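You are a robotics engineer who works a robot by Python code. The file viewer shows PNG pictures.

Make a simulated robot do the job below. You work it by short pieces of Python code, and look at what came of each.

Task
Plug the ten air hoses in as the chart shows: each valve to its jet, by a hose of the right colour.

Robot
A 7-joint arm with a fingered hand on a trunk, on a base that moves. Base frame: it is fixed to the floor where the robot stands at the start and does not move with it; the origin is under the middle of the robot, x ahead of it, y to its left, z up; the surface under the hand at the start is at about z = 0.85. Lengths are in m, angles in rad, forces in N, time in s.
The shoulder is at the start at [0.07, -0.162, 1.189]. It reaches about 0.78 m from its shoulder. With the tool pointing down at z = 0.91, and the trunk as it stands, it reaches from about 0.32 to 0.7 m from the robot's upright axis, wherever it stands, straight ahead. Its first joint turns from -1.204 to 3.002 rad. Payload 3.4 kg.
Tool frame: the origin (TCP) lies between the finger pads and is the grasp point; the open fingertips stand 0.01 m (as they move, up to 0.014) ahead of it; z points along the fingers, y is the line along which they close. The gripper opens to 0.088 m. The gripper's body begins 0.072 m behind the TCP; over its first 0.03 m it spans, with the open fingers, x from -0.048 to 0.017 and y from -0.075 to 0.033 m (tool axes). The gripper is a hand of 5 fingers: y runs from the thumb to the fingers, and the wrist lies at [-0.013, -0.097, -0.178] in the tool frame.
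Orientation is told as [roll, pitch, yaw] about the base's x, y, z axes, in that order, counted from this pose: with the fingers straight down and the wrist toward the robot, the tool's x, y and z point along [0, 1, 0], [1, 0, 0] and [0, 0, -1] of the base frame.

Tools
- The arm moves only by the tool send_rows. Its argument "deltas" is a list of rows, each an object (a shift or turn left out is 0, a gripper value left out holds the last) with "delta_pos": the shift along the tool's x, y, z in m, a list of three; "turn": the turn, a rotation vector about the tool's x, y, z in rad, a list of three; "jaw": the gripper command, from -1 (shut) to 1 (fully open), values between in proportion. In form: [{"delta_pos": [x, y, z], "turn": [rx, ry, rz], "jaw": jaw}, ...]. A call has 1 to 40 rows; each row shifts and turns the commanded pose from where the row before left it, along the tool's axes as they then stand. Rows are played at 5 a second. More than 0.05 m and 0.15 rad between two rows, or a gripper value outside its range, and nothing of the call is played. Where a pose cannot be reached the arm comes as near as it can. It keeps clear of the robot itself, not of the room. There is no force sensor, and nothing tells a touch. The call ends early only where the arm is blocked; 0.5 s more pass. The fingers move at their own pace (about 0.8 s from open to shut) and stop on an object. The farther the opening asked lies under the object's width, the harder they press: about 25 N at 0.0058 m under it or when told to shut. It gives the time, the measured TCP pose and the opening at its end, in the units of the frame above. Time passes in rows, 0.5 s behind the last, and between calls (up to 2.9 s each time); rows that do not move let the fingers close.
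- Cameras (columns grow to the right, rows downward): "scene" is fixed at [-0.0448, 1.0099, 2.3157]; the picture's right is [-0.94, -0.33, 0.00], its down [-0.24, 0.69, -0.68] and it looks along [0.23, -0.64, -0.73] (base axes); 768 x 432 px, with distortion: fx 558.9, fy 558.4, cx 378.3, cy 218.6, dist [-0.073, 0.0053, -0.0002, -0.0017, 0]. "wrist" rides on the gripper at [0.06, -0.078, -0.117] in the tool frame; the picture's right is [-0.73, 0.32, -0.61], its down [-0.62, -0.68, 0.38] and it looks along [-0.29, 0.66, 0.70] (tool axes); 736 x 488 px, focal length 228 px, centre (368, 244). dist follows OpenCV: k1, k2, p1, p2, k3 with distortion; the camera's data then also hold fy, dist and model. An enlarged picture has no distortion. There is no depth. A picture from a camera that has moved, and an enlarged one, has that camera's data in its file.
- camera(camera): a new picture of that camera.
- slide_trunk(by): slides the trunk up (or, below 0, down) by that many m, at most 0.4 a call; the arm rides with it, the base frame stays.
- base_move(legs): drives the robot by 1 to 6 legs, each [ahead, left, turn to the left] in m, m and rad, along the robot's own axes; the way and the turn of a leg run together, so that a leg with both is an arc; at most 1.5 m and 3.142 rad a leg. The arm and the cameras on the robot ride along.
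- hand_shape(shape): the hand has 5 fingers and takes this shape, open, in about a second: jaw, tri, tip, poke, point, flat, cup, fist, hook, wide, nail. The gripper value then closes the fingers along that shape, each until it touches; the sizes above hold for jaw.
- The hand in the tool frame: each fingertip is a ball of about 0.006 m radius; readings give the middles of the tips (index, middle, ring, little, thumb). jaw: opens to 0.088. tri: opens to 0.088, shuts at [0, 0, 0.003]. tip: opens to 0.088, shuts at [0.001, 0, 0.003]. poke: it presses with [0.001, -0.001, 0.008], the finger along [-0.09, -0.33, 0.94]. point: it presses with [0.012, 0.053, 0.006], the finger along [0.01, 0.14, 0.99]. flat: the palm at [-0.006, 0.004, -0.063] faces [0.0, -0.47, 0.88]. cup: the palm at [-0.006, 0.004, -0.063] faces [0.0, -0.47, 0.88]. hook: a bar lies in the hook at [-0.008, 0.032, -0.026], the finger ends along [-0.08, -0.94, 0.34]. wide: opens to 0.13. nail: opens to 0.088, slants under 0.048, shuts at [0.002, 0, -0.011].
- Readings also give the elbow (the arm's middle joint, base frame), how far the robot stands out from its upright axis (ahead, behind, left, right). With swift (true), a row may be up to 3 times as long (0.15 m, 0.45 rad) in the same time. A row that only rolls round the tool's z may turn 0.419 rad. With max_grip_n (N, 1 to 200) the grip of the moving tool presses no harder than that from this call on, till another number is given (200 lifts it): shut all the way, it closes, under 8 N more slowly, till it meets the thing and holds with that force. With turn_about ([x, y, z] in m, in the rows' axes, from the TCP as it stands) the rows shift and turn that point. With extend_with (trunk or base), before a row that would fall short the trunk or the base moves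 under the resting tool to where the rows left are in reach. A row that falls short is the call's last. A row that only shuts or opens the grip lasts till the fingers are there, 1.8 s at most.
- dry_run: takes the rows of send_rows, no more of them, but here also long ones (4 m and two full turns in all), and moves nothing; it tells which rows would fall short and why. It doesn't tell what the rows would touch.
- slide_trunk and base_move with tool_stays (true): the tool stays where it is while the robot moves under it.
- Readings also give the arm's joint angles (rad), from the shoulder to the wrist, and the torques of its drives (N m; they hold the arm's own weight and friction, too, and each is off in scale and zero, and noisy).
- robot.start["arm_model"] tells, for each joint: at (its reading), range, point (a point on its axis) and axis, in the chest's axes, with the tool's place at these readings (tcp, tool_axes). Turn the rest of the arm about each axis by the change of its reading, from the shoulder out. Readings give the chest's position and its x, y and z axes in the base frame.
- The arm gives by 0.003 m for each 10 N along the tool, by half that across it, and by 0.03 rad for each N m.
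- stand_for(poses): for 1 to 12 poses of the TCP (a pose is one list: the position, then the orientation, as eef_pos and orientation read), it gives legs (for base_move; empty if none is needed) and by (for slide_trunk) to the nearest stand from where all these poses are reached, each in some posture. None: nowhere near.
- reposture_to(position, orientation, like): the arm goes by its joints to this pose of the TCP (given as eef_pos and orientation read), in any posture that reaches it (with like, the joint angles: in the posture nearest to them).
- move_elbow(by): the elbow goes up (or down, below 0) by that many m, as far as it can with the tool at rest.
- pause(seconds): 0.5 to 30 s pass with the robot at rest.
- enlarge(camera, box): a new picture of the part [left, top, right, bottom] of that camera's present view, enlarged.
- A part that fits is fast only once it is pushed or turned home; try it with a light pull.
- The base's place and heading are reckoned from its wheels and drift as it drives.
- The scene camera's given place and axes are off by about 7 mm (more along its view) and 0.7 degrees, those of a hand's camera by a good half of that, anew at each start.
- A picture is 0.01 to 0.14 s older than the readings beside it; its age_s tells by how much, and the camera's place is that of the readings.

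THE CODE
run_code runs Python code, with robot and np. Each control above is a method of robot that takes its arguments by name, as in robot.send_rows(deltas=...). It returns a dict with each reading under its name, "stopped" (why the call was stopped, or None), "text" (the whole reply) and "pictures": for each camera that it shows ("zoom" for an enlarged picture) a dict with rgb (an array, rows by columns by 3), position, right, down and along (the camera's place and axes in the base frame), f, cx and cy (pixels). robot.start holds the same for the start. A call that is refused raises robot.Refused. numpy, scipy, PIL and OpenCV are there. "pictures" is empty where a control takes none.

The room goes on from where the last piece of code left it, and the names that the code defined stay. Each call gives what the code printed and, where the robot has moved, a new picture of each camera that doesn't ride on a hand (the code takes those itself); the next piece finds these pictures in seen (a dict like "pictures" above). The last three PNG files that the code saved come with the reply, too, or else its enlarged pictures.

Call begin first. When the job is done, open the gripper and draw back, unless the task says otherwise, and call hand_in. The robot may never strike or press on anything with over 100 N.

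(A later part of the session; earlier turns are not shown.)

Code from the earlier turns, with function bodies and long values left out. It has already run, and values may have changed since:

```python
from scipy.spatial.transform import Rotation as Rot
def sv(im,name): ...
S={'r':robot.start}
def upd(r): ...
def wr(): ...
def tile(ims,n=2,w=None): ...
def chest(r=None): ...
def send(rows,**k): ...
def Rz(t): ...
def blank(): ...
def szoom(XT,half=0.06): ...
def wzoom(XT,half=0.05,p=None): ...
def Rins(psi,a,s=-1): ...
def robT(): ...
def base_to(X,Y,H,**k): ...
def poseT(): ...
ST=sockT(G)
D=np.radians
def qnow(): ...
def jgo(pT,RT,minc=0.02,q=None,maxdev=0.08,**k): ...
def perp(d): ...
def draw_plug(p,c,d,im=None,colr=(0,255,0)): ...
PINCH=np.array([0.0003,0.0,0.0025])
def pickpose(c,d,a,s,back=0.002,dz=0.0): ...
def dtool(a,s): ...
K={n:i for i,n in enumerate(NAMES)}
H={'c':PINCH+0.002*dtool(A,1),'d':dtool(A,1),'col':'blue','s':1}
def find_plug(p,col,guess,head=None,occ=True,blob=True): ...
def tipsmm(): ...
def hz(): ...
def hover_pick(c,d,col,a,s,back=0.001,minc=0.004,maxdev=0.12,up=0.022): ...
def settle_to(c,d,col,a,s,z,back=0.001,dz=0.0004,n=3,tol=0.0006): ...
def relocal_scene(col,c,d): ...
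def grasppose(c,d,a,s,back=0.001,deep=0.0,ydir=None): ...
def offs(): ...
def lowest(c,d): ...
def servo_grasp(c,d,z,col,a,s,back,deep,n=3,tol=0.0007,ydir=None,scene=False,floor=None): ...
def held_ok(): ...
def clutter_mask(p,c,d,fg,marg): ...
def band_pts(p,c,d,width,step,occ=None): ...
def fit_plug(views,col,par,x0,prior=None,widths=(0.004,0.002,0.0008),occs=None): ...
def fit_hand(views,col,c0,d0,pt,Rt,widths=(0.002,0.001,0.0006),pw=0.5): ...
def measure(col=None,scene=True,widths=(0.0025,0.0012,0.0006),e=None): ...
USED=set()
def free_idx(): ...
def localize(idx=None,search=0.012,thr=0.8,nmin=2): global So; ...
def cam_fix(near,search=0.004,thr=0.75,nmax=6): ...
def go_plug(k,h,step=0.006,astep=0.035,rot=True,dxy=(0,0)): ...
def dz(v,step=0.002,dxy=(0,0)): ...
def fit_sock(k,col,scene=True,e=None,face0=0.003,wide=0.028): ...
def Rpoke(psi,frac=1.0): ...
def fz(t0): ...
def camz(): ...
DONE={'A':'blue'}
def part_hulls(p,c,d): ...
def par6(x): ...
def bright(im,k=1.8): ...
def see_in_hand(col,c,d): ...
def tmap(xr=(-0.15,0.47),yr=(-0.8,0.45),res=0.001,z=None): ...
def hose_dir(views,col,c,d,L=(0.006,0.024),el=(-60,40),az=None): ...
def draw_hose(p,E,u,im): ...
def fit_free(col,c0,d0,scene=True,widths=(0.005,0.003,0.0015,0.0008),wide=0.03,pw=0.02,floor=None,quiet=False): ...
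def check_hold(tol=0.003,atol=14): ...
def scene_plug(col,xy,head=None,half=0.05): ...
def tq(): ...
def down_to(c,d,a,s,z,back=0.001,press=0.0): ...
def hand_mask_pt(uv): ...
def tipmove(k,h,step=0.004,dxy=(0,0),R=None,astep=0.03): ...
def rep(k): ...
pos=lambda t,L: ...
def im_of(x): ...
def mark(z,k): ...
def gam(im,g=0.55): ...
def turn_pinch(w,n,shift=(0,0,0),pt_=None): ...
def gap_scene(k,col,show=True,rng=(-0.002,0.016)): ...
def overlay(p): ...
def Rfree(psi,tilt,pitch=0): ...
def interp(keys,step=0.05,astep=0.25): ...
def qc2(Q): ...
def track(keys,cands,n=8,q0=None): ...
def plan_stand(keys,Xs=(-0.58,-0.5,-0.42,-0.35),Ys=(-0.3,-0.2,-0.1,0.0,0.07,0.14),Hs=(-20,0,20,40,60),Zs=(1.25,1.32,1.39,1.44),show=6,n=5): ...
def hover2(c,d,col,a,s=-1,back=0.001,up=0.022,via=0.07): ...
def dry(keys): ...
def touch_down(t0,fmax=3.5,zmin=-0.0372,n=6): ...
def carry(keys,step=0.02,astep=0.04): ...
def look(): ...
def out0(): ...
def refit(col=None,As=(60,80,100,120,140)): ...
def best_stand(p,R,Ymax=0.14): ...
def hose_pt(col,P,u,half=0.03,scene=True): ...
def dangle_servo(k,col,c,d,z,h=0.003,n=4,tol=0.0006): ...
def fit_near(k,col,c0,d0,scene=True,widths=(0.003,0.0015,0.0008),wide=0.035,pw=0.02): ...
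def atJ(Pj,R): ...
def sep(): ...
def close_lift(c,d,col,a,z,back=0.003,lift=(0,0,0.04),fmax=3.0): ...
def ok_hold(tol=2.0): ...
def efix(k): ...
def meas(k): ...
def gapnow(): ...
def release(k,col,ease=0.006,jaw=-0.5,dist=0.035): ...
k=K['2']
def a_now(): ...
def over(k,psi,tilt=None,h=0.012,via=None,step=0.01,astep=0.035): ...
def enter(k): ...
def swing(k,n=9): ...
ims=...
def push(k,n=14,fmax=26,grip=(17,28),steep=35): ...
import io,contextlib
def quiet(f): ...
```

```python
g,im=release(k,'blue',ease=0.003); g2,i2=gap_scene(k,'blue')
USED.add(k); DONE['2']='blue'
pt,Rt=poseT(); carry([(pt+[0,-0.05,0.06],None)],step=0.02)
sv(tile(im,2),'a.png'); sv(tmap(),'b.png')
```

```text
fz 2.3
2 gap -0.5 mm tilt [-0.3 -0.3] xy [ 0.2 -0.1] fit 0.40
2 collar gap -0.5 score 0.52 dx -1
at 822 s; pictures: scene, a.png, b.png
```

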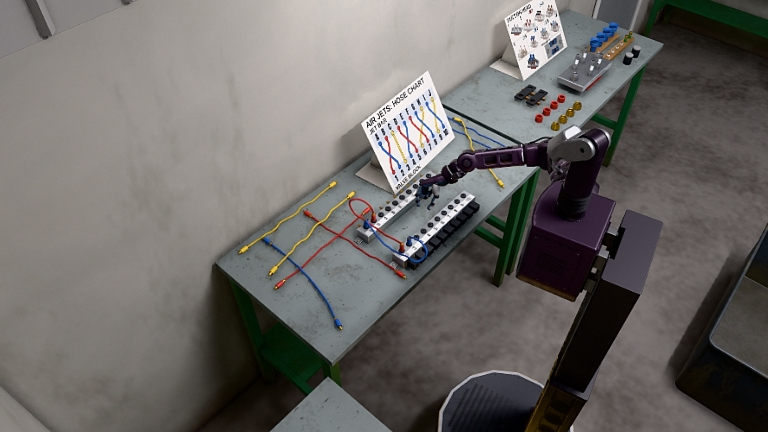

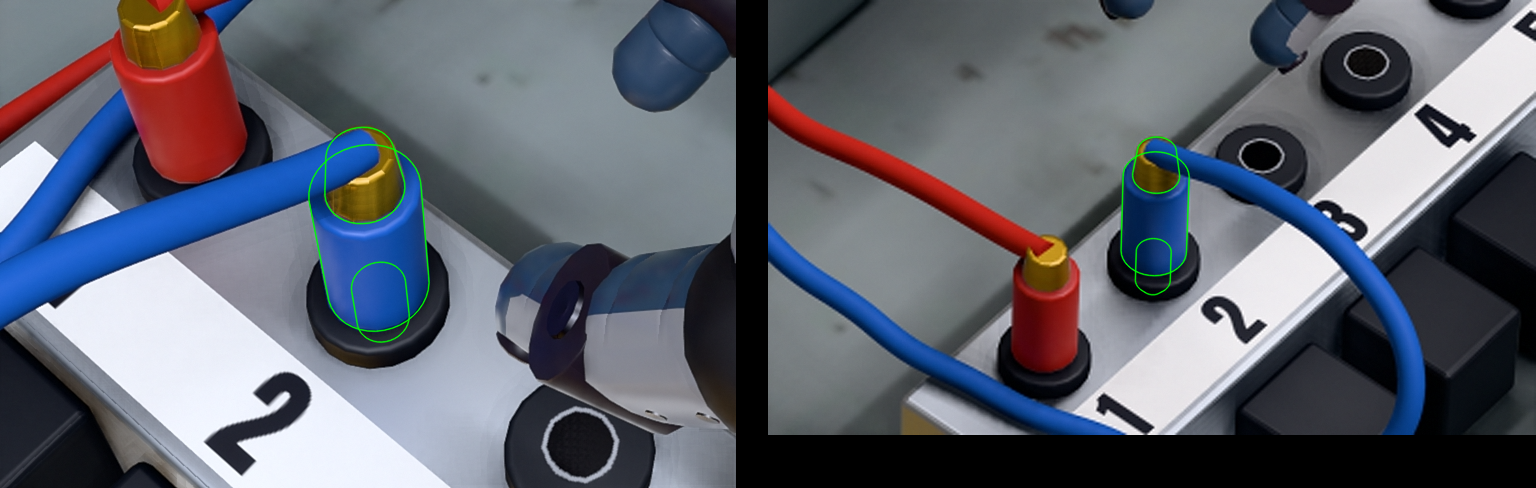

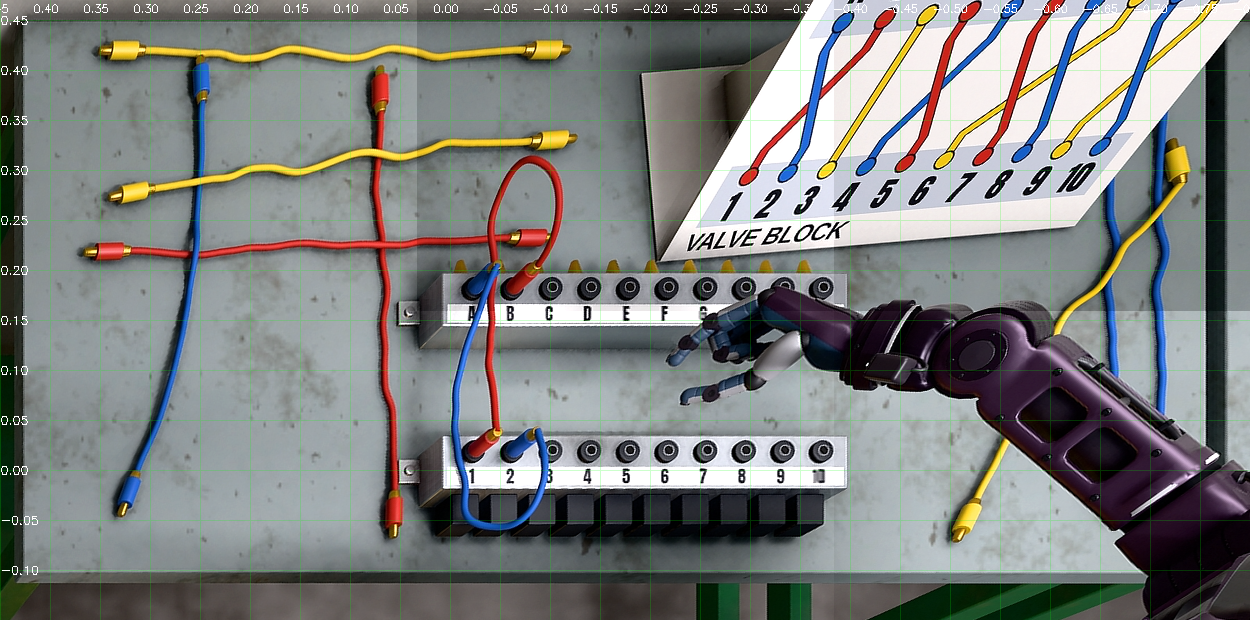

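```python
col='yellow'; k=K['3']
c,d,hs=scene_plug(col,[-0.05,-0.513],head=D(155)); hd_=np.degrees(np.arctan2(d[1],d[0])); print(hd_)
def keys_i(c,d,a,k,psi_f=10):
    pg,Rg=pickpose(c,d,D(a),-1,0.003); psi=(np.degrees(np.arctan2(d[1],d[0]))+90+180)%360-180
    return [(pg,Rg),(pg+[0,0,0.06],Rg),([0.0,0.5*(c[1]+ST[k][1]),0.09],Rins(D(0.5*(psi+psi_f)),D(10))),(ST[k]+[0,0,0.035],Rins(D(psi_f),D(50))),(ST[k]+[0,0,0.01],Rins(D(psi_f),D(33)))]
for a_ in (62,75):
    st,qs=plan_stand(keys_i(c,d,a_,k),Xs=(-0.58,-0.5,-0.42,-0.35),Ys=(-0.3,-0.2,-0.1,0.0,0.1),Hs=(-20,0,20,40,60,80),Zs=(1.2,1.28,1.36,1.44),n=6)
d2=Rz(D(45))@d
st,qs=plan_stand(keys_i(c+[0,-0.07,0],d2,62,k),Xs=(-0.58,-0.5,-0.42,-0.35),Ys=(-0.3,-0.2,-0.1,0.0,0.1),Hs=(-20,0,20,40,60,80),Zs=(1.2,1.28,1.36,1.44),n=6)
sv(draw_plug(hs,c,d),'a.png')
```

```text
scene plug [-0.0489 -0.5158 -0.0381] [-0.901  0.433  0.   ] 0.16
154.35393166271788
here [27.51 29.14 31.94 28.43 37.8 ]
[-0.35  0.  ] 0 1.36 score 6.49 worst 4.34 [ 0.89  0.76 -1.96  0.46  1.54 -1.3   1.75] [ 0.6   0.96 -1.61  1.92 -0.21 -0.41  1.96]
[-0.5 -0.1] 60 1.2 score 8.61 worst 5.64 [ 0.33  1.08  2.49  0.79 -1.85 -1.4   0.86] [ 2.58  1.04  2.11  2.23 -0.96 -1.02 -2.49]
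[-0.58 -0.2 ] 40 1.2 score 8.77 worst 5.68 [ 1.29  0.7   2.14  0.78 -2.48 -1.41  1.28] [ 1.79 -0.09  2.43  1.86 -0.64 -1.15 -1.54]
[-0.5 -0.3] 20 1.36 score 10.96 worst 7.17 [ 1.1   0.57 -2.36  0.67  2.07 -1.41  2.24] [ 1.02  0.33 -1.86  1.28  0.07 -0.58  2.32]
[-0.5 -0.3] 60 1.36 score 24.07 worst 20.00 [ 0.67  0.6   2.34  0.94 -1.85 -1.29  1.26] [ 0.89 -0.34  1.92  1.71  0.11 -1.19 -0.94]
[-0.35  0.1 ] 0 1.36 score 24.18 worst 20.00 [ 0.74  0.85 -1.45  0.53  1.11 -1.26  1.57] [ 0.48  1.16 -1.45  1.81 -0.35 -0.08  2.07]
here [24.37 24.43 25.38 24.31 25.35]
[-0.35  0.1 ] 0 1.28 score 4.06 worst 2.62 [ 0.95  1.12 -1.69  0.76  1.23 -1.25  1.8 ] [ 0.86  1.34 -1.74  2.09  0.09 -0.18  1.76]
[-0.42  0.  ] 20 1.36 score 4.31 worst 2.85 [ 0.66  1.1  -1.87  0.61  1.68 -1.04  1.95] [ 0.29  1.19 -1.26  1.85 -0.51 -0.32  2.39]
[-0.5  0. ] 40 1.2 score 5.08 worst 3.14 [ 0.9   0.99  2.12  0.8  -1.99 -1.13  0.94] [ 2.49  0.99  2.39  2.12 -1.15 -0.81 -2.47]
[-0.58 -0.1 ] 60 1.2 score 5.14 worst 3.28 [ 2.49  1.68  1.99  0.48 -0.47  1.19 -1.58] [ 2.48  1.01  2.22  1.93 -1.09 -0.87 -2.18]
[-0.58 -0.3 ] 60 1.36 score 5.17 worst 3.22 [ 0.64  0.69  2.25  0.68 -1.82 -1.25  1.54] [ 0.79 -0.14  1.69  1.42  0.07 -1.1  -0.72]
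[-0.5 -0.1] 20 1.36 score 5.18 worst 3.44 [ 0.88  0.88 -2.    0.53  1.69 -1.22  2.06] [ 0.77  0.91 -1.6   1.62 -0.1  -0.38  2.18]
here [24.98  3.3  22.9  32.65 24.9 ]
[-0.35  0.1 ] 0 1.28 score 1.14 worst 0.66 [ 0.81  1.15 -1.56  0.7   0.93 -0.88  1.16] [ 0.82  1.34 -1.69  2.09  0.14 -0.18  1.7 ]
[-0.35  0.  ] 0 1.36 score 1.59 worst 0.98 [ 0.79  1.05 -1.8   0.96  0.81 -0.97  1.65] [ 0.18  0.89 -1.03  1.92  0.33 -0.43  1.18]
[-0.5 -0.1] 20 1.36 score 1.65 worst 1.04 [ 0.74  0.99 -1.76  0.66  1.12 -1.01  1.57] [ 0.41  0.85 -1.05  1.62  0.35 -0.42  1.45]
[-0.42 -0.1 ] 20 1.44 score 1.68 worst 1.12 [ 0.44  0.87 -1.61  0.55  1.03 -0.86  1.7 ] [ 0.11  0.7  -0.92  1.53 -0.1  -0.32  1.65]
[-0.35  0.  ] -20 1.36 score 1.89 worst 1.22 [ 0.98  0.6  -1.87  0.67  0.79 -1.02  1.43] [ 0.58  0.62 -1.42  1.76  0.6  -0.47  0.94]
[-0.42  0.1 ] 0 1.2 score 1.96 worst 1.23 [ 1.15  1.08 -1.73  0.59  1.03 -1.02  0.96] [ 0.6   1.3  -1.03  2.07  1.25 -0.49  0.72]
at 822 s; pictures: a.png
```

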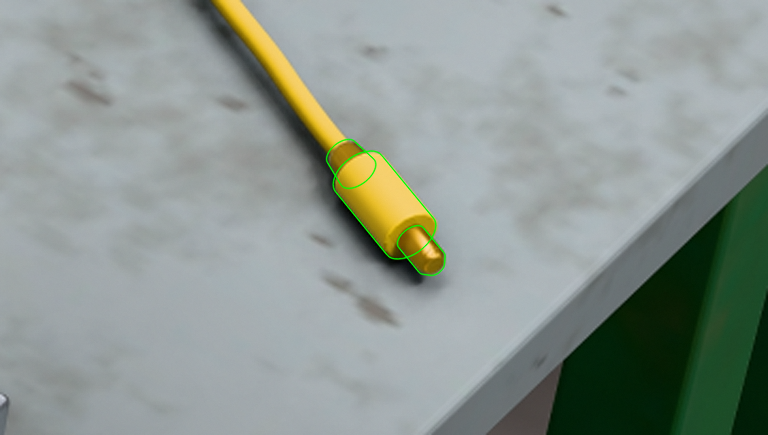

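```python
send([{'jaw':-0.85}],max_grip_n=11)
pt,Rt=poseT(); carry([([0.0,-0.2,0.14],Rins(D(0),D(0)))],step=0.03,astep=0.12)
base_to(-0.47,-0.10,D(15),tool_stays=True); p=localize(search=0.025); p=localize(); print(qnow().round(2))
Rs_=Rins(D(0),0)
kk=[([0.09,-0.62,0.06],Rs_),([0.09,-0.615,-0.028],Rs_)]
if dry(kk+[([0.09,-0.48,-0.035],Rs_)]):
    carry(kk,step=0.025,astep=0.12); t0=tq(); touch_down(t0,fmax=2.0); dz(0.002)
    pt,Rt=poseT(); carry([(pt+[0,0.125,0],None),(pt+[0,0.11,0.06],None)],step=0.01)
sv(tmap(xr=(-0.12,0.42),yr=(-0.8,-0.25),res=0.0008),'a.png')
```

```text
base [-0.4656 -0.0928  0.2655] None
localized ['3', '4', '5', '6', '7', '8', '9', '10', 'C', 'D', 'E', 'F', 'G'] res 0.04 shift [ 1.2  1.2 -1.1] turn [-1.5  1.9 -2.2]
localized ['3', '4', '5', '6', '7', '8', '9', '10', 'C', 'D', 'E', 'F', 'G'] res 0.04 shift [-0.   0.  -1.1] turn [-1.6  1.9 -0. ]
[ 0.88  1.12 -1.31  2.28  0.46 -1.4   1.48]
7 rows would fall short: row 5, 6 (row 5: the arm is stretched; short by 0.082 m and 0.0 rad; another posture of the arm reaches the last pose; with extend_with the robot looks for a place from which the rows are in reach)
fingertips at the last pose, as now bent (base frame): [[0.192, -0.61, 0.858], [0.177, -0.612, 0.901], [0.169, -0.624, 0.907], [0.165, -0.632, 0.913], [0.174, -0.603, 0.858]]
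at 829 s; pictures: scene, a.png
```

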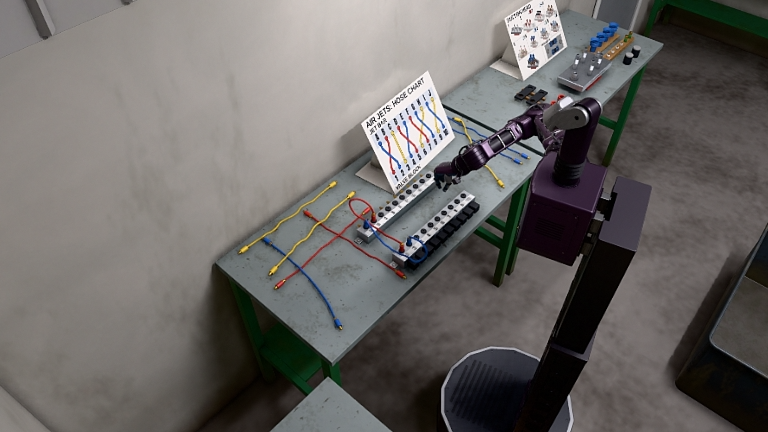

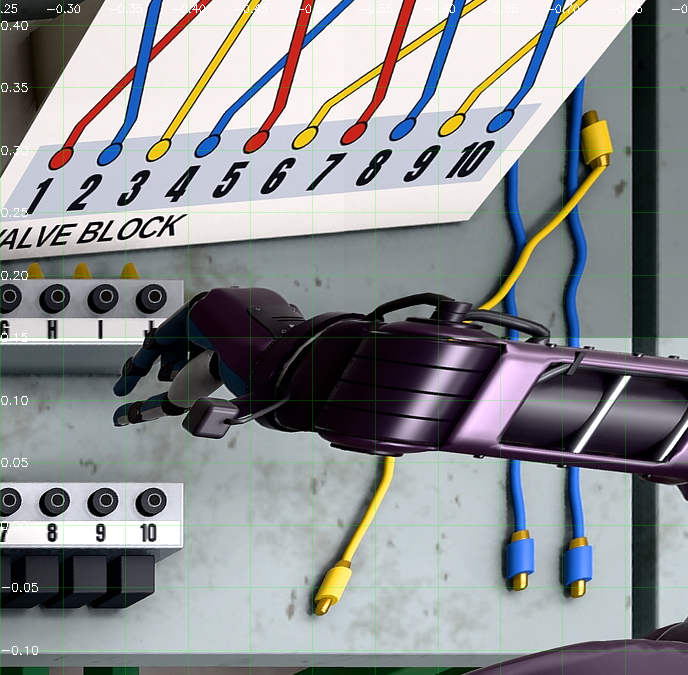

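```python
Rs_=Rins(D(-20),0)
jgo([0.09,-0.61,0.10],Rs_,minc=0.03,maxdev=0.15)
kk=[([0.09,-0.615,-0.028],Rs_)]
if dry(kk+[([0.09,-0.615,-0.036],Rs_),([0.09,-0.48,-0.035],Rs_)]):
    carry(kk,step=0.025,astep=0.12); t0=tq(); touch_down(t0,fmax=2.0); dz(0.002)
    pt,Rt=poseT(); carry([(pt+[0,0.125,0],None),(pt+[0,0.11,0.06],None)],step=0.01)
sv(tmap(xr=(-0.12,0.42),yr=(-0.8,-0.25),res=0.0008),'a.png'); sv(wr()['rgb'],'b.png')
```

```text
jgo q [ 0.56  1.38 -1.    0.98  1.53 -0.48  0.24] margin 0.93 dev 0.073 clear ('valve', 0.065)
5 rows would fall short: row 2, 3 (row 2: the arm is stretched; short by 0.023 m and 0.0 rad; another posture of the arm reaches the last pose; with extend_with the robot looks for a place from which the rows are in reach)
fingertips at the last pose, as now bent (base frame): [[0.19, -0.613, 0.859], [0.176, -0.611, 0.902], [0.164, -0.619, 0.908], [0.157, -0.625, 0.914], [0.175, -0.601, 0.859]]
at 832 s; pictures: scene, a.png, b.png
```

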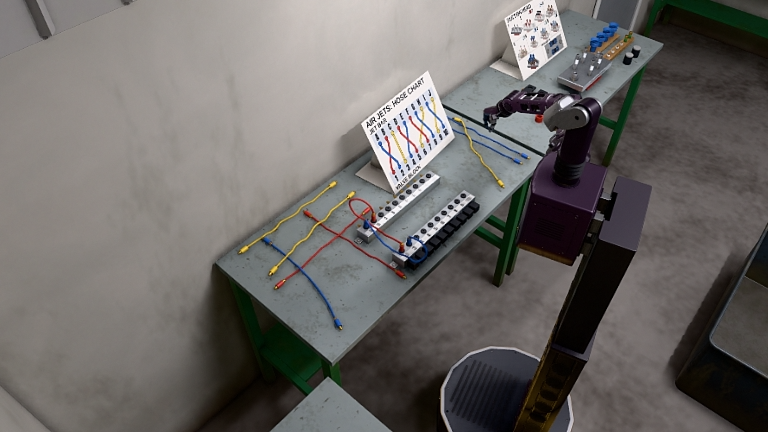

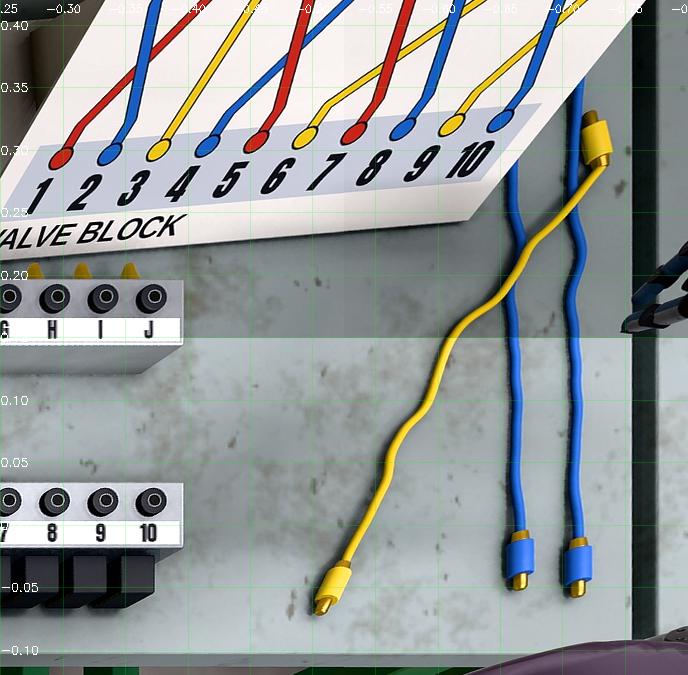

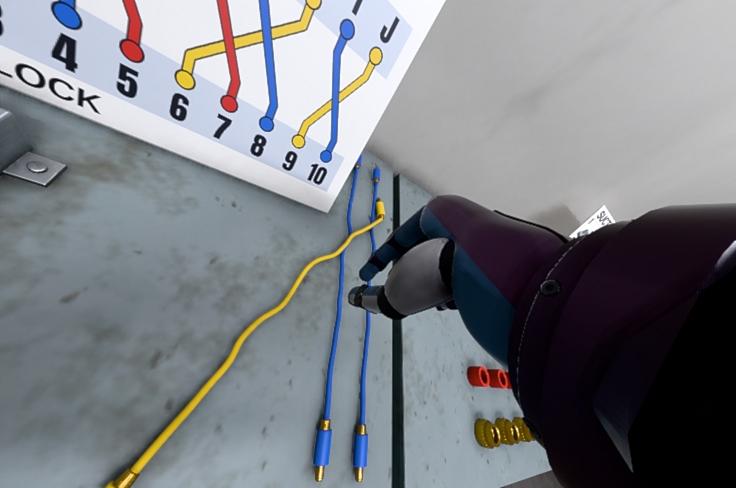

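```python
r=upd(robot.slide_trunk(by=-0.08)); print(chest()[0],poseT()[0])
kk=[([0.09,-0.615,-0.028],Rs_)]
if dry(kk+[([0.09,-0.615,-0.036],Rs_),([0.09,-0.48,-0.035],Rs_)]):
    carry(kk,step=0.015,astep=0.12); t0=tq(); touch_down(t0,fmax=2.0); dz(0.002)
    pt,Rt=poseT(); carry([(pt+[0,0.135,0],None),(pt+[0,0.12,0.10],None)],step=0.01)
sv(tmap(xr=(-0.12,0.42),yr=(-0.8,-0.25),res=0.0008),'a.png'); sv(wr()['rgb'],'b.png')
```

```text
[-0.1797 -0.0366  1.2644] [ 0.0901 -0.6094  0.0206]
4 rows every row is in reach
fingertips at the last pose, as now bent (base frame): [[0.189, -0.613, 0.857], [0.175, -0.611, 0.
 z -0.0305 fz 1.5
 z -0.0314 fz 1.4
 z -0.0324 fz 1.6
 z -0.0352 fz 1.6
 z -0.0341 fz 5.2
at 845 s; pictures: scene, a.png, b.png
```

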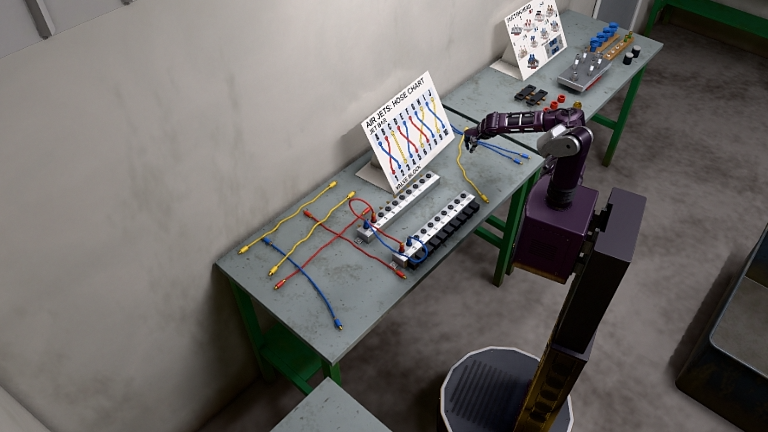

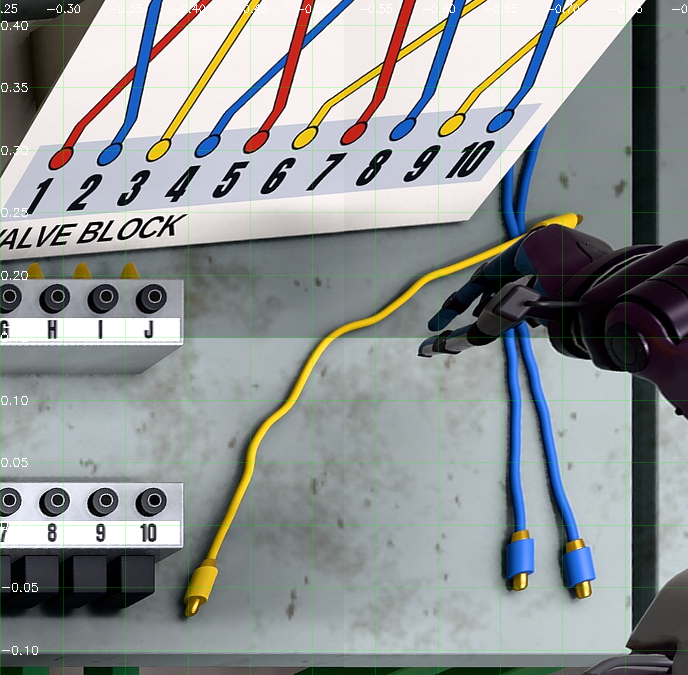

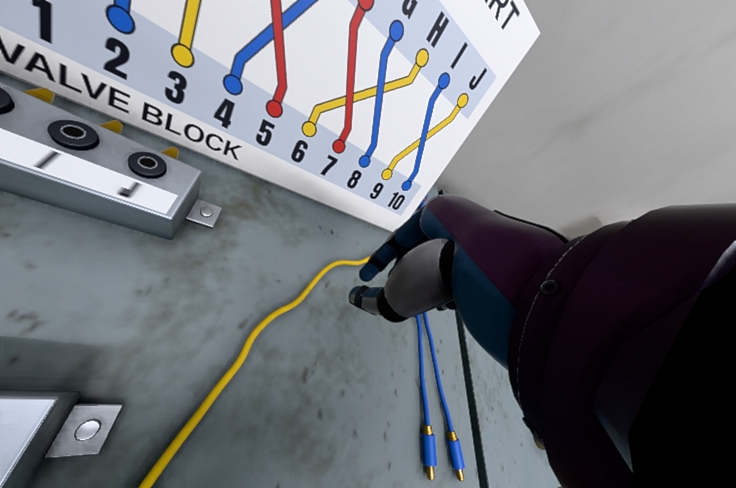

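```python
Rs_=Rins(D(-10),0)
kk=[([-0.04,-0.392,0.05],Rs_),([-0.04,-0.392,-0.0325],Rs_)]
k2=[([-0.046,-0.47,-0.0325],Rs_),([-0.038,-0.575,-0.0325],Rs_),([-0.038,-0.565,0.08],Rs_)]
if dry(kk+k2):
    carry(kk[:1],step=0.025,astep=0.12); carry(kk[1:],step=0.01); carry(k2,step=0.012)
sv(tmap(xr=(-0.12,0.42),yr=(-0.8,-0.25),res=0.0008),'a.png'); sv(wr()['rgb'],'b.png')
```

```text
6 rows every row is in reach
fingertips at the last pose, as now bent (base frame): [[0.038, -0.638, 0.971], [0.023, -0.638, 1.
at 855 s; pictures: scene, a.png, b.png
```

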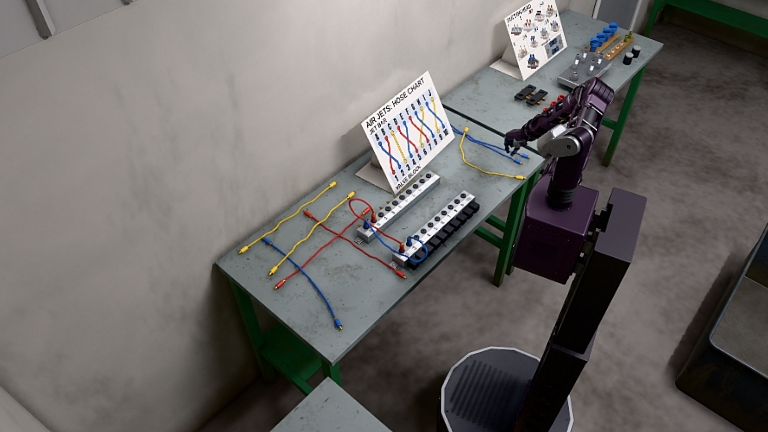

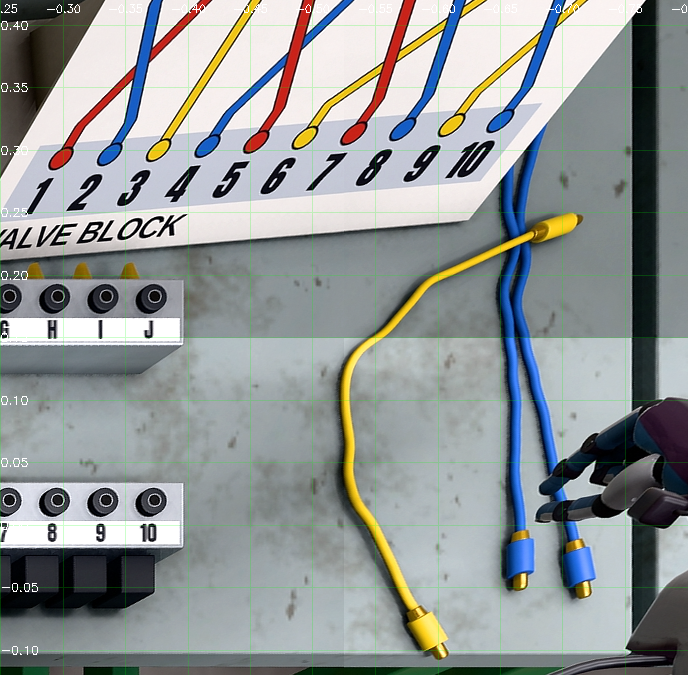

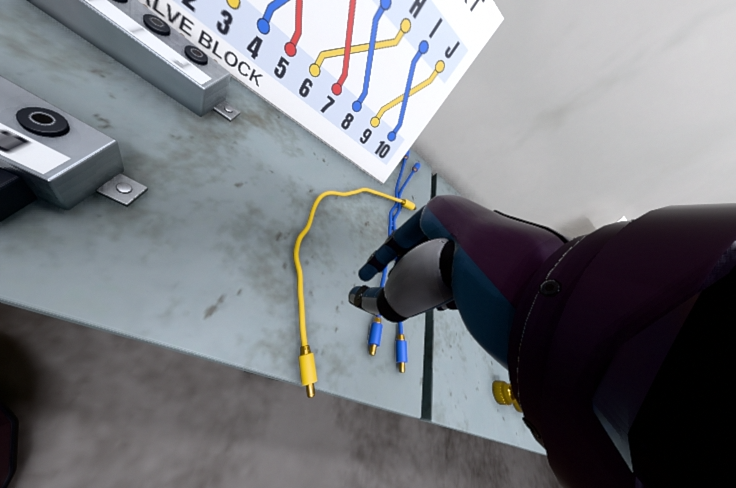

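```python
c,d,hs=scene_plug(col,[-0.083,-0.593],head=D(-152)); print(np.degrees(np.arctan2(d[1],d[0])))
z=wzoom(c,0.04); c,d,e=find_plug(z,col,c,np.arctan2(d[1],d[0]),blob=False); print(c,d,e)
def keys_i(c,d,a,k,psi_f=10):
    pg,Rg=pickpose(c,d,D(a),-1,0.003); psi=(np.degrees(np.arctan2(d[1],d[0]))+90+180)%360-180
    return [(pg,Rg),(pg+[0.02,0.01,0.05],Rg),([0.0,0.5*(c[1]+ST[k][1]),0.08],Rins(D(0.5*(psi+psi_f)-10),D(10))),(ST[k]+[0,0,0.035],Rins(D(psi_f),D(50))),(ST[k]+[0,0,0.01],Rins(D(psi_f),D(33)))]
st,qs=plan_stand(keys_i(c,d,60,k),Xs=(-0.58,-0.5,-0.42,-0.35),Ys=(-0.3,-0.2,-0.1,0.0,0.1),Hs=(-20,0,20,40),Zs=(1.2,1.28,1.36,1.44),n=6)
sv(draw_plug(z,c,d),'a.png')
```

```text
scene plug [-0.0848 -0.5913 -0.0381] [-0.852 -0.523  0.   ] 0.12
-148.4531977209511
[-0.0831 -0.595  -0.0381] [-0.8614 -0.5079  0.    ] 0.11911489356321331
here [ 4.24 28.37  3.67  1.83  1.97]
[-0.5  0. ] 20 1.28 score 0.93 worst 0.55 [ 0.55  1.36 -1.49  0.92  0.95 -0.87  1.36] [ 0.7   1.28 -1.4   1.86  0.36 -0.26  1.71]
[-0.35  0.1 ] 0 1.28 score 0.98 worst 0.58 [ 0.58  1.31 -1.4   0.95  0.73 -0.78  1.21] [ 0.8   1.34 -1.66  2.09  0.17 -0.18  1.66]
[-0.35  0.1 ] -20 1.28 score 1.03 worst 0.61 [ 0.97  0.88 -1.52  0.78  0.61 -0.9   0.99] [ 0.64  0.91 -1.23  1.94  1.12 -0.55  0.54]
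[-0.42  0.  ] 0 1.36 score 1.05 worst 0.64 [ 0.73  0.99 -1.63  0.84  0.67 -0.91  1.45] [ 0.49  0.84 -1.24  1.72  0.54 -0.36  1.13]
[-0.58 -0.2 ] 40 1.36 score 1.36 worst 0.85 [ 0.4   1.23 -1.54  0.95  1.07 -0.99  1.76] [ 0.43  0.92 -0.98  1.4   0.31 -0.36  1.7 ]
[-0.42  0.1 ] 0 1.2 score 1.38 worst 0.84 [ 1.04  1.31 -1.62  0.95  0.84 -0.96  0.99] [ 0.52  1.28 -0.94  2.07  1.25 -0.52  0.7 ]
at 855 s; pictures: a.png
```

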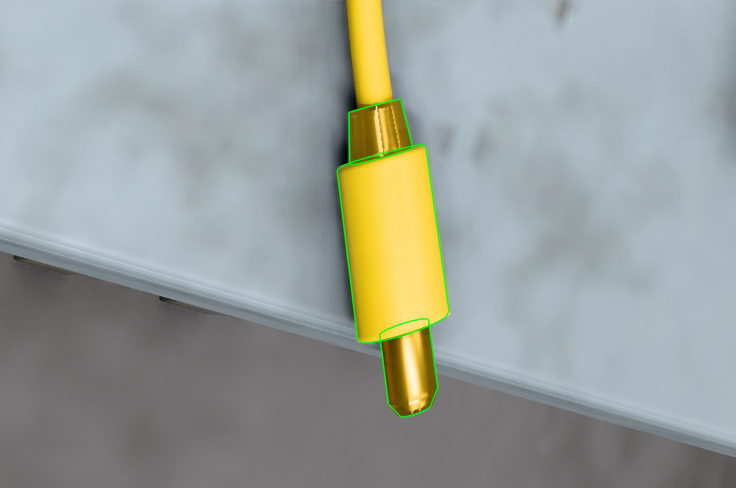

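```python
def stand_to(X,Y,H_,Z,park=None):
    if park is not None: carry([park],step=0.03,astep=0.12)
    dzc=Z-chest()[0][2]
    if dzc>0.015: upd(robot.slide_trunk(by=float(dzc),tool_stays=True))
    base_to(X,Y,D(H_),tool_stays=True)
    dzc=Z-chest()[0][2]
    if dzc<-0.015: upd(robot.slide_trunk(by=float(dzc),tool_stays=True))
    print('chest %.3f'%chest()[0][2],qnow().round(2),poseT()[0].round(3))
    quiet(lambda: localize(search=0.025)); return localize()
send([{'jaw':-0.5}],max_grip_n=11)
stand_to(-0.5,0.0,20,1.30,park=([-0.02,-0.33,0.14],Rins(D(-10),D(-10))))
a=D(60); pg,Rg=pickpose(c,d,a,-1,0.003)
jgo(pg+[0,0,0.07],Rg,qref=qs,wref=0.5,minc=0.02,maxdev=0.15)
c,d,z=hover2(c,d,col,a,back=0.003,via=None)
keys=keys_i(c,d,60,k); dry(keys)
sv(draw_plug(z,c,d),'a.png')
```

```text
base [-0.5028  0.0005  0.3443] None
chest 1.301 [-0.37  2.17 -0.58  2.13  0.36 -0.61  2.06] [-0.017 -0.33   0.138]
localized ['5', '6', '7', '8', '9', '10', 'C', 'D', 'E', 'F', 'G', 'H', 'I', 'J'] res 0.02 shift [ 0.  -0.  -0.9] turn [-1.9  2.8  0. ]
jgo q [ 0.64  1.5  -1.47  1.13  0.92 -0.99  1.35] margin 0.42 dev 0.087 clear ('table', 0.072)
plug [-0.0847 -0.5925 -0.0381] [-0.857 -0.515  0.   ] 0.1 q [ 0.39  1.32 -1.21  0.92  0.85 -0.95  1.33]
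9 rows every row is in reach
fingertips at the last pose, as now bent (base frame): [[0.278, -0.203, 0.904], [0.251, -0.227, 0.
at 866 s; pictures: scene, a.png
```

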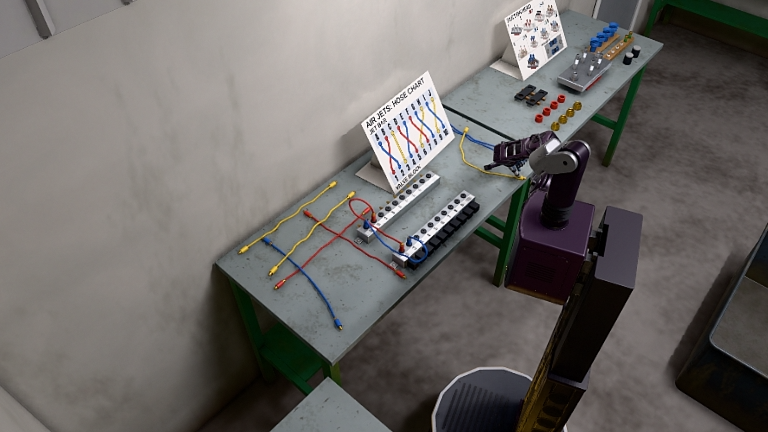

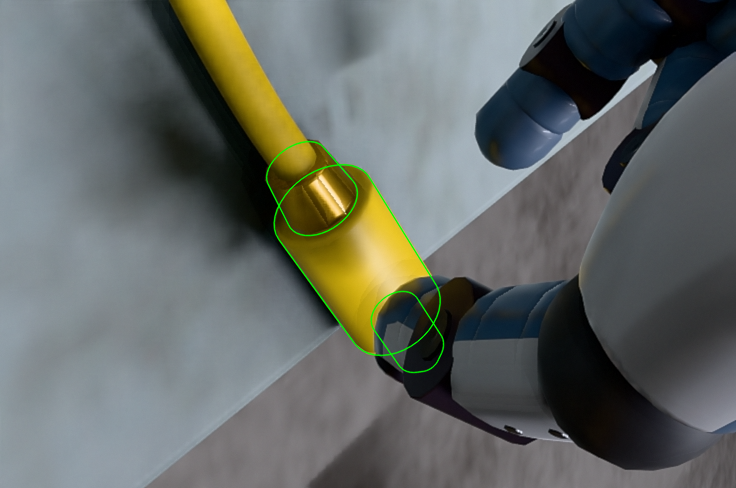

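```python
ims=[]
try:
    close_lift(c,d,col,a,z,back=0.003,lift=(0.015,0.01,0.04)); ok_hold(); ims+=H['ims']
    kk=[([-0.02,-0.43,0.06],Rins(D(-58),D(0))),([0.0,-0.27,0.07],Rins(D(-50),D(40)))]
    if dry(kk+[(ST[k]+[0,0,0.035],Rins(D(5),D(50)))]):
        carry(kk,step=0.015,astep=0.04); refit(As=(50,70,90,110)); ims+=H['ims']
finally: sv(tile(ims+[szoom([0.08,-0.38,0.0],0.17)['rgb'],wr()['rgb']],2),'a.png')
```

```text
z -0.0340 fz -0.1
 z -0.0352 fz -0.9
 z -0.0349 fz 2.4
 z -0.0352 fz 2.6
 z -0.0356 fz 7.1
[[0.8, 17.3, 4.2], [-6.2, -3.1, -39.0], [-0.7, -17.4, 3.1]]
plug c [-0.0895 -0.5972  0.0095] d [-0.612 -0.788  0.064] err 0.26 | tool c [-26.5  -0.5  10.7] d [-0.84   0.358  0.408] a 64.1 w 0.0215 out -4.4 along 25.7
(np.float64(-3.9), np.float64(26.5))
Traceback (most recent call last):
  File "code176", line 4, in <module>
    close_lift(c,d,col,a,z,back=0.003,lift=(0.015,0.01,0.04)); ok_hold(); ims+=H['ims']
                                                               ~~~~~~~^^
  File "code152", line 14, in ok_hold
    if abs(out0()[0])>tol or H['err']>0.55: raise RuntimeError('hold doubtful %s err %.2f'%(out0(),H['err']))
                                            ^^^^^^^^^^^^^^^^^^^^^^^^^^^^^^^^^^^^^^^^^^^^^^^^^^^^^^^^^^^^^^^^^
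RuntimeError: hold doubtful (np.float64(-3.9), np.float64(26.5)) err 0.26
at 880 s; pictures: scene, a.png
```

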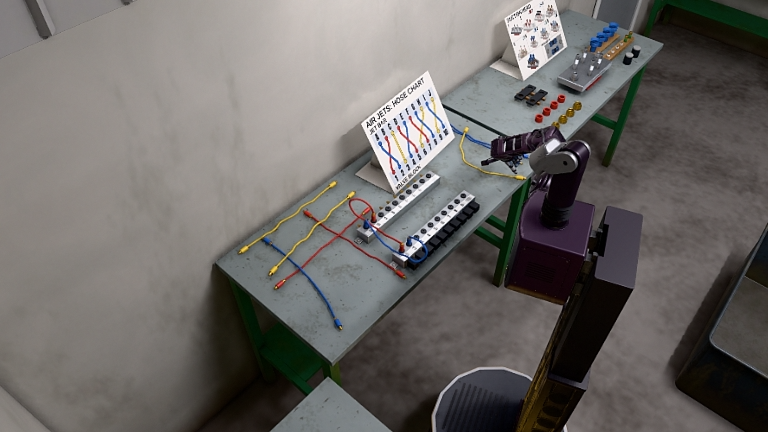

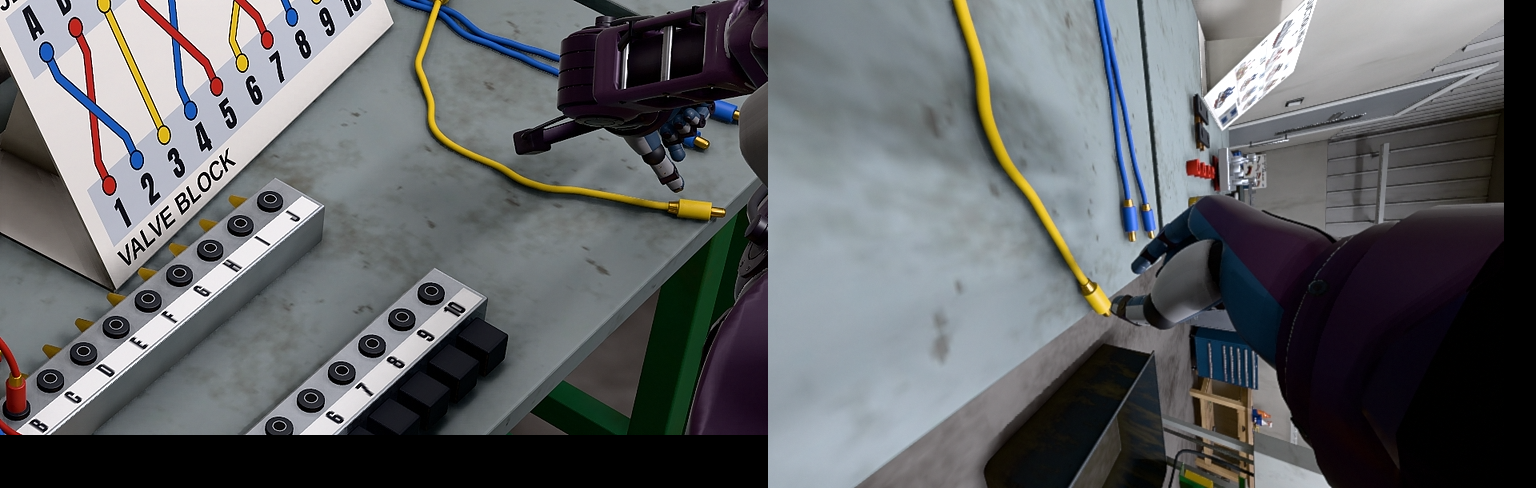

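```python
def close_lift(c,d,col,a,z,back=0.003,lift=(0,0,0.04),fmax=2.2):
    H['col']=col; t0=down_to(c,d,a,-1,z,back=back); f,zt=touch_down(t0,fmax=fmax)
    if f>4: dz(0.0012); print(' eased %.1f'%fz(t0))
    send([{'jaw':-1},{}],max_grip_n=11); print(tipsmm())
    if sep()>0.027:
        send([{'jaw':-0.5}]); dz(0.0015); send([{'jaw':-1},{}]); print('again',tipsmm())
    if not 0.019<sep()<0.027: raise RuntimeError('nothing pinched')
    pt,Rt=poseT(); lift=np.array(lift,float); carry([(pt+[0,0,0.008],None)],step=0.004); carry([(pt+lift,None)],step=0.01)
    H.update(col=col,s=-1,c=PINCH+back*dtool(a,-1),d=dtool(a,-1))
    if sep()<0.019: raise RuntimeError('lost')
    look(); print(out0())
send([{'jaw':-0.4},{'jaw':-0.5}])
c,d,z=hover2(c,d,col,a,back=0.003,via=None)
ims=[]
try:
    close_lift(c,d,col,a,z,back=0.003,lift=(0.015,0.01,0.04)); ok_hold(); ims+=H['ims']
    kk=[([-0.02,-0.43,0.06],Rins(D(-58),D(0))),([0.0,-0.27,0.07],Rins(D(-50),D(40)))]
    if dry(kk+[(ST[k]+[0,0,0.035],Rins(D(5),D(50)))]):
        carry(kk,step=0.015,astep=0.04); refit(As=(50,70,90,110)); ims+=H['ims']
finally: sv(tile(ims+[szoom([0.08,-0.38,0.0],0.17)['rgb'],wr()['rgb']],2),'a.png')
```

```text
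plug [-0.0843 -0.592  -0.0381] [-0.852 -0.523  0.   ] 0.08 q [ 0.37  1.33 -1.19  0.95  0.84 -0.95  1.34]
 z -0.0306 fz 1.4
 z -0.0337 fz -0.0
 z -0.0348 fz 1.6
 z -0.0351 fz 4.6
 eased 2.6
[[0.1, 11.3, 4.1], [-7.5, -3.1, -40.0], [0.8, -12.7, 2.7]]
plug c [-0.0716 -0.5804  0.0016] d [-0.842 -0.535  0.073] err 0.12 | tool c [-2.9 -0.4  4.1] d [-0.9    0.014  0.435] a 64.2 w 0.0076 out 0.1 along 3.6
(np.float64(0.5), np.float64(4.1))
7 rows every row is in reach
fingertips at the last pose, as now bent (base frame): [[0.273, -0.204, 0.927], [0.246, -0.241, 0.
plug c [-0.0042 -0.2719  0.0665] d [-0.838 -0.532  0.126] err 0.11 | tool c [-2.8 -1.4  0. ] d [-0.67  -0.13  -0.731] a 137.5 w 0.0089 out 0.6 along 4.1
(np.float64(2.7), np.float64(3.1))
at 900 s; pictures: scene, a.png
```

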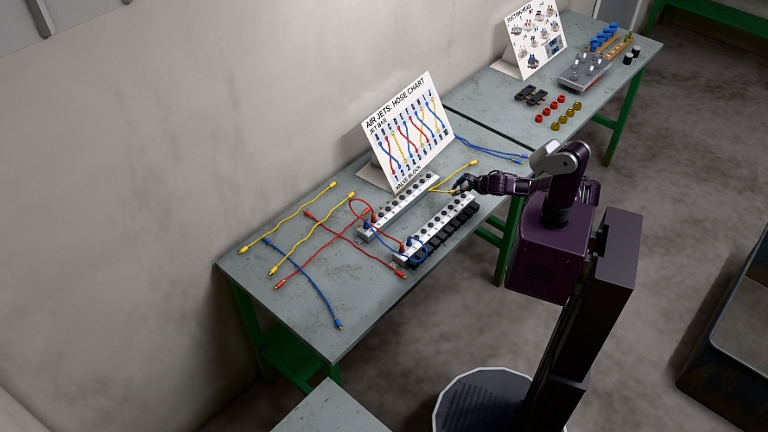

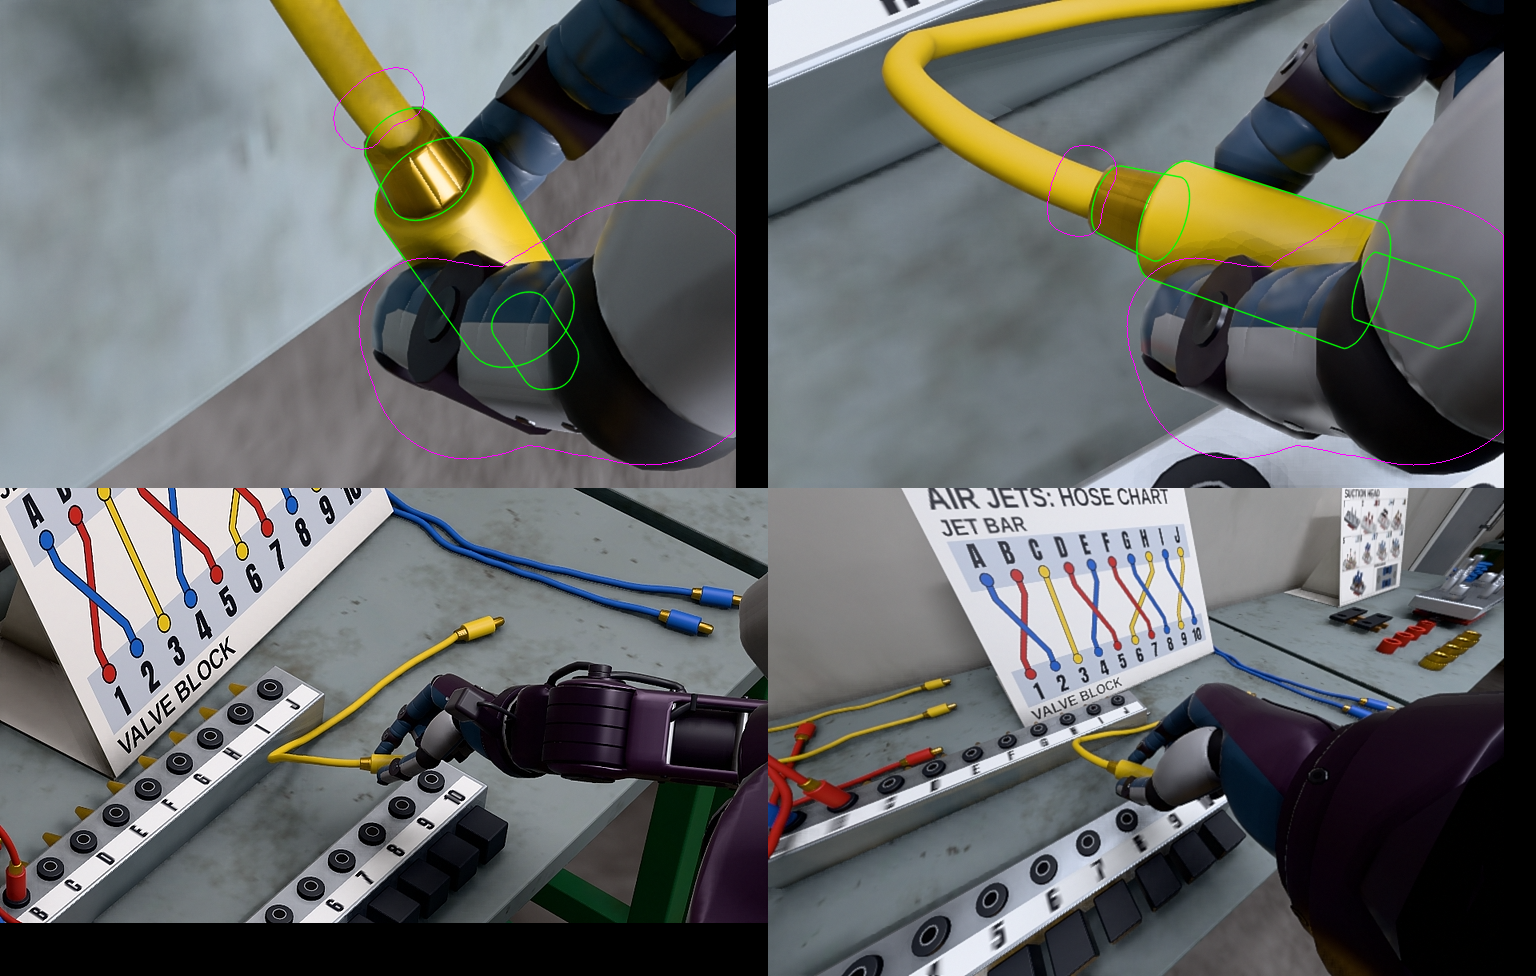

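```python
def Rx(t): return Rot.from_rotvec([t,0,0]).as_matrix()
print(qnow().round(2),sep())
for th in (55,70,85):
    keys=[poseT(),([0.02,-0.24,0.08],Rx(D(th/2))@Rins(D(-72),D(40))),([0.04,-0.16,0.08],Rx(D(th))@Rins(D(-90),D(40))),([0.04,-0.08,0.075],Rx(D(th))@Rins(D(-90),D(40))),([0.02,-0.08,0.07],Rins(D(-80),D(38))),(ST[k]+[0,0,0.03],Rins(D(-35),D(35)))]
    sc,w,QS=track(keys,[np.r_[robT(),chest()[0][2]]],1,q0=qnow()); print(th,sc,w); print(QS[::2,0].round(2)); dry(keys[1:])
blank()
```

```text
[-0.63  0.84  0.32  2.08  0.14 -0.87  1.93] 0.024011039127867832
55 [31.5687] [20.]
[[-0.65  0.84  0.34  2.05  0.16 -0.83  1.93]
 [-0.44  0.7   0.37  2.06  0.33 -1.06  2.  ]
 [-0.32  0.79  0.24  2.05  0.48 -1.19  2.39]
 [-0.15  0.85  0.06  2.    0.68 -1.21  2.74]
 [ 0.05  0.7  -0.17  2.03  0.48 -1.36  2.85]
 [ 0.26  0.76 -0.53  2.1   0.19 -1.41  2.84]
 [ 0.13  0.38 -0.44  2.12 -0.48 -1.41  2.19]
 [-0.07  0.18 -0.06  2.09 -0.43 -1.36  1.65]
 [-0.18  0.25  0.07  2.08 -0.04 -1.1   1.26]]
10 rows would fall short: row 6, 7, 8, 9, 10 (row 6: joint 6, 7 at its end (1 is at the shoulder); short by 0.005 m and 0.157 rad; another posture of the arm reaches the last pose; with extend_with the robot looks for a place from which the rows are in reach)
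fingertips at the last pose, as now bent (base frame): [[0.27, -0.21, 0.922], [0.233, -0.217, 0.961], [0.219, -0.223, 0.958], [0.21, -0.228, 0.956], [0.258, -0.19, 0.923]]
70 [29.7085] [20.]
[[-0.65  0.84  0.34  2.05  0.16 -0.83  1.93]
 [-0.47  0.71  0.39  2.04  0.43 -1.01  2.01]
 [-0.38  0.82  0.29  2.    0.67 -1.03  2.39]
 [-0.23  0.82  0.18  1.91  0.96 -1.02  2.61]
 [-0.06  0.69 -0.03  1.98  0.71 -1.12  2.79]
 [ 0.14  0.76 -0.34  2.07  0.35 -1.41  2.86]
 [ 0.34  0.75 -0.7   2.15  0.05 -1.41  2.76]
 [ 0.04  0.37 -0.32  2.08 -0.46 -1.41  2.03]
 [-0.13  0.37 -0.12  2.1  -0.24 -1.26  1.66]]
11 rows would fall short: row 7, 8, 9, 10, 11 (row 7: joint 6, 7 at its end (1 is at the shoulder); short by 0.003 m and 0.157 rad; another posture of the arm reaches the last pose; with extend_with the robot looks for a place from which the rows are in reach)
fingertips at the last pose, as now bent (base frame): [[0.27, -0.21, 0.922], [0.233, -0.217, 0.961], [0.219, -0.223, 0.958], [0.21, -0.228, 0.956], [0.258, -0.19, 0.923]]
85 [29.2001] [20.]
[[-0.65  0.84  0.34  2.05  0.16 -0.83  1.93]
 [-0.48  0.67  0.44  2.02  0.48 -0.97  1.85]
 [-0.48  0.77  0.4   1.98  0.68 -0.92  2.21]
 [-0.4   0.84  0.3   1.89  1.   -0.88  2.37]
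 [-0.29  0.85  0.18  1.78  1.33 -0.8   2.43]
 [-0.13  0.74 -0.    1.88  1.01 -0.85  2.7 ]
 [-0.01  0.64 -0.07  2.04  0.51 -1.32  2.71]
 [ 0.26  0.8  -0.56  2.11  0.23 -1.41  2.86]
 [ 0.19  0.49 -0.55  2.16 -0.38 -1.41  2.32]
 [-0.06  0.28 -0.14  2.09 -0.4  -1.41  1.76]
 [-0.18  0.35 -0.01  2.08 -0.05 -1.1   1.39]]
13 rows would fall short: row 10, 11, 12, 13 (row 10: joint 6, 7 at its end (1 is at the shoulder); short by 0.005 m and 0.367 rad; another posture of the arm reaches the last pose; with extend_with the robot looks for a place from which the rows are in reach)
fingertips at the last pose, as now bent (base frame): [[0.27, -0.21, 0.922], [0.233, -0.217, 0.961], [0.219, -0.223, 0.958], [0.21, -0.228, 0.956], [0.258, -0.191, 0.923]]
at 900 s; pictures: scene, n.png
```

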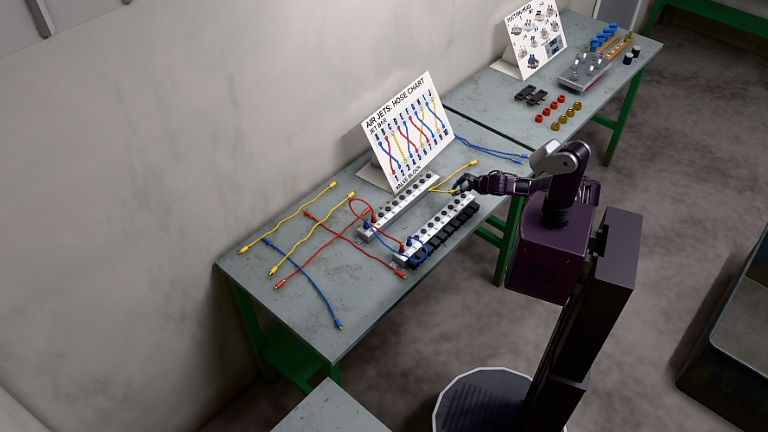

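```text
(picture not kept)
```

```python
Hs_=Rx(D(85))@Rins(D(-90),D(40))
ka=[([0.02,-0.24,0.08],Rx(D(42))@Rins(D(-72),D(40))),([0.04,-0.17,0.075],Hs_),([0.045,-0.09,0.07],Hs_)]
kb=[([0.035,-0.15,0.07],Rx(D(42))@Rins(D(-82),D(40))),([0.02,-0.18,0.06],Rins(D(-65),D(38))),(ST[k]+[0,0,0.045],Rins(D(-30),D(35)))]
if dry(ka+kb):
    carry(ka,step=0.015,astep=0.05); refit(As=(30,50,70,90,110,130))
sv(tile([H['ims'][0],szoom([0.05,-0.25,0.0],0.17)['rgb'],wr()['rgb']],2),'a.png')
```

```text
13 rows would fall short: row 11 (row 11: joint 6, 7 at its end (1 is at the shoulder); short by 0.005 m and 0.122 rad; another posture of the arm reaches the last pose; with extend_with the robot looks for a place from which the rows are in reach)
fingertips at the last pose, as now bent (base frame): [[0.271, -0.209, 0.937], [0.235, -0.219, 0.976], [0.221, -0.227, 0.973], [0.212, -0.232, 0.971], [0.257, -0.191, 0.938]]
at 900 s; pictures: scene, a.png
```

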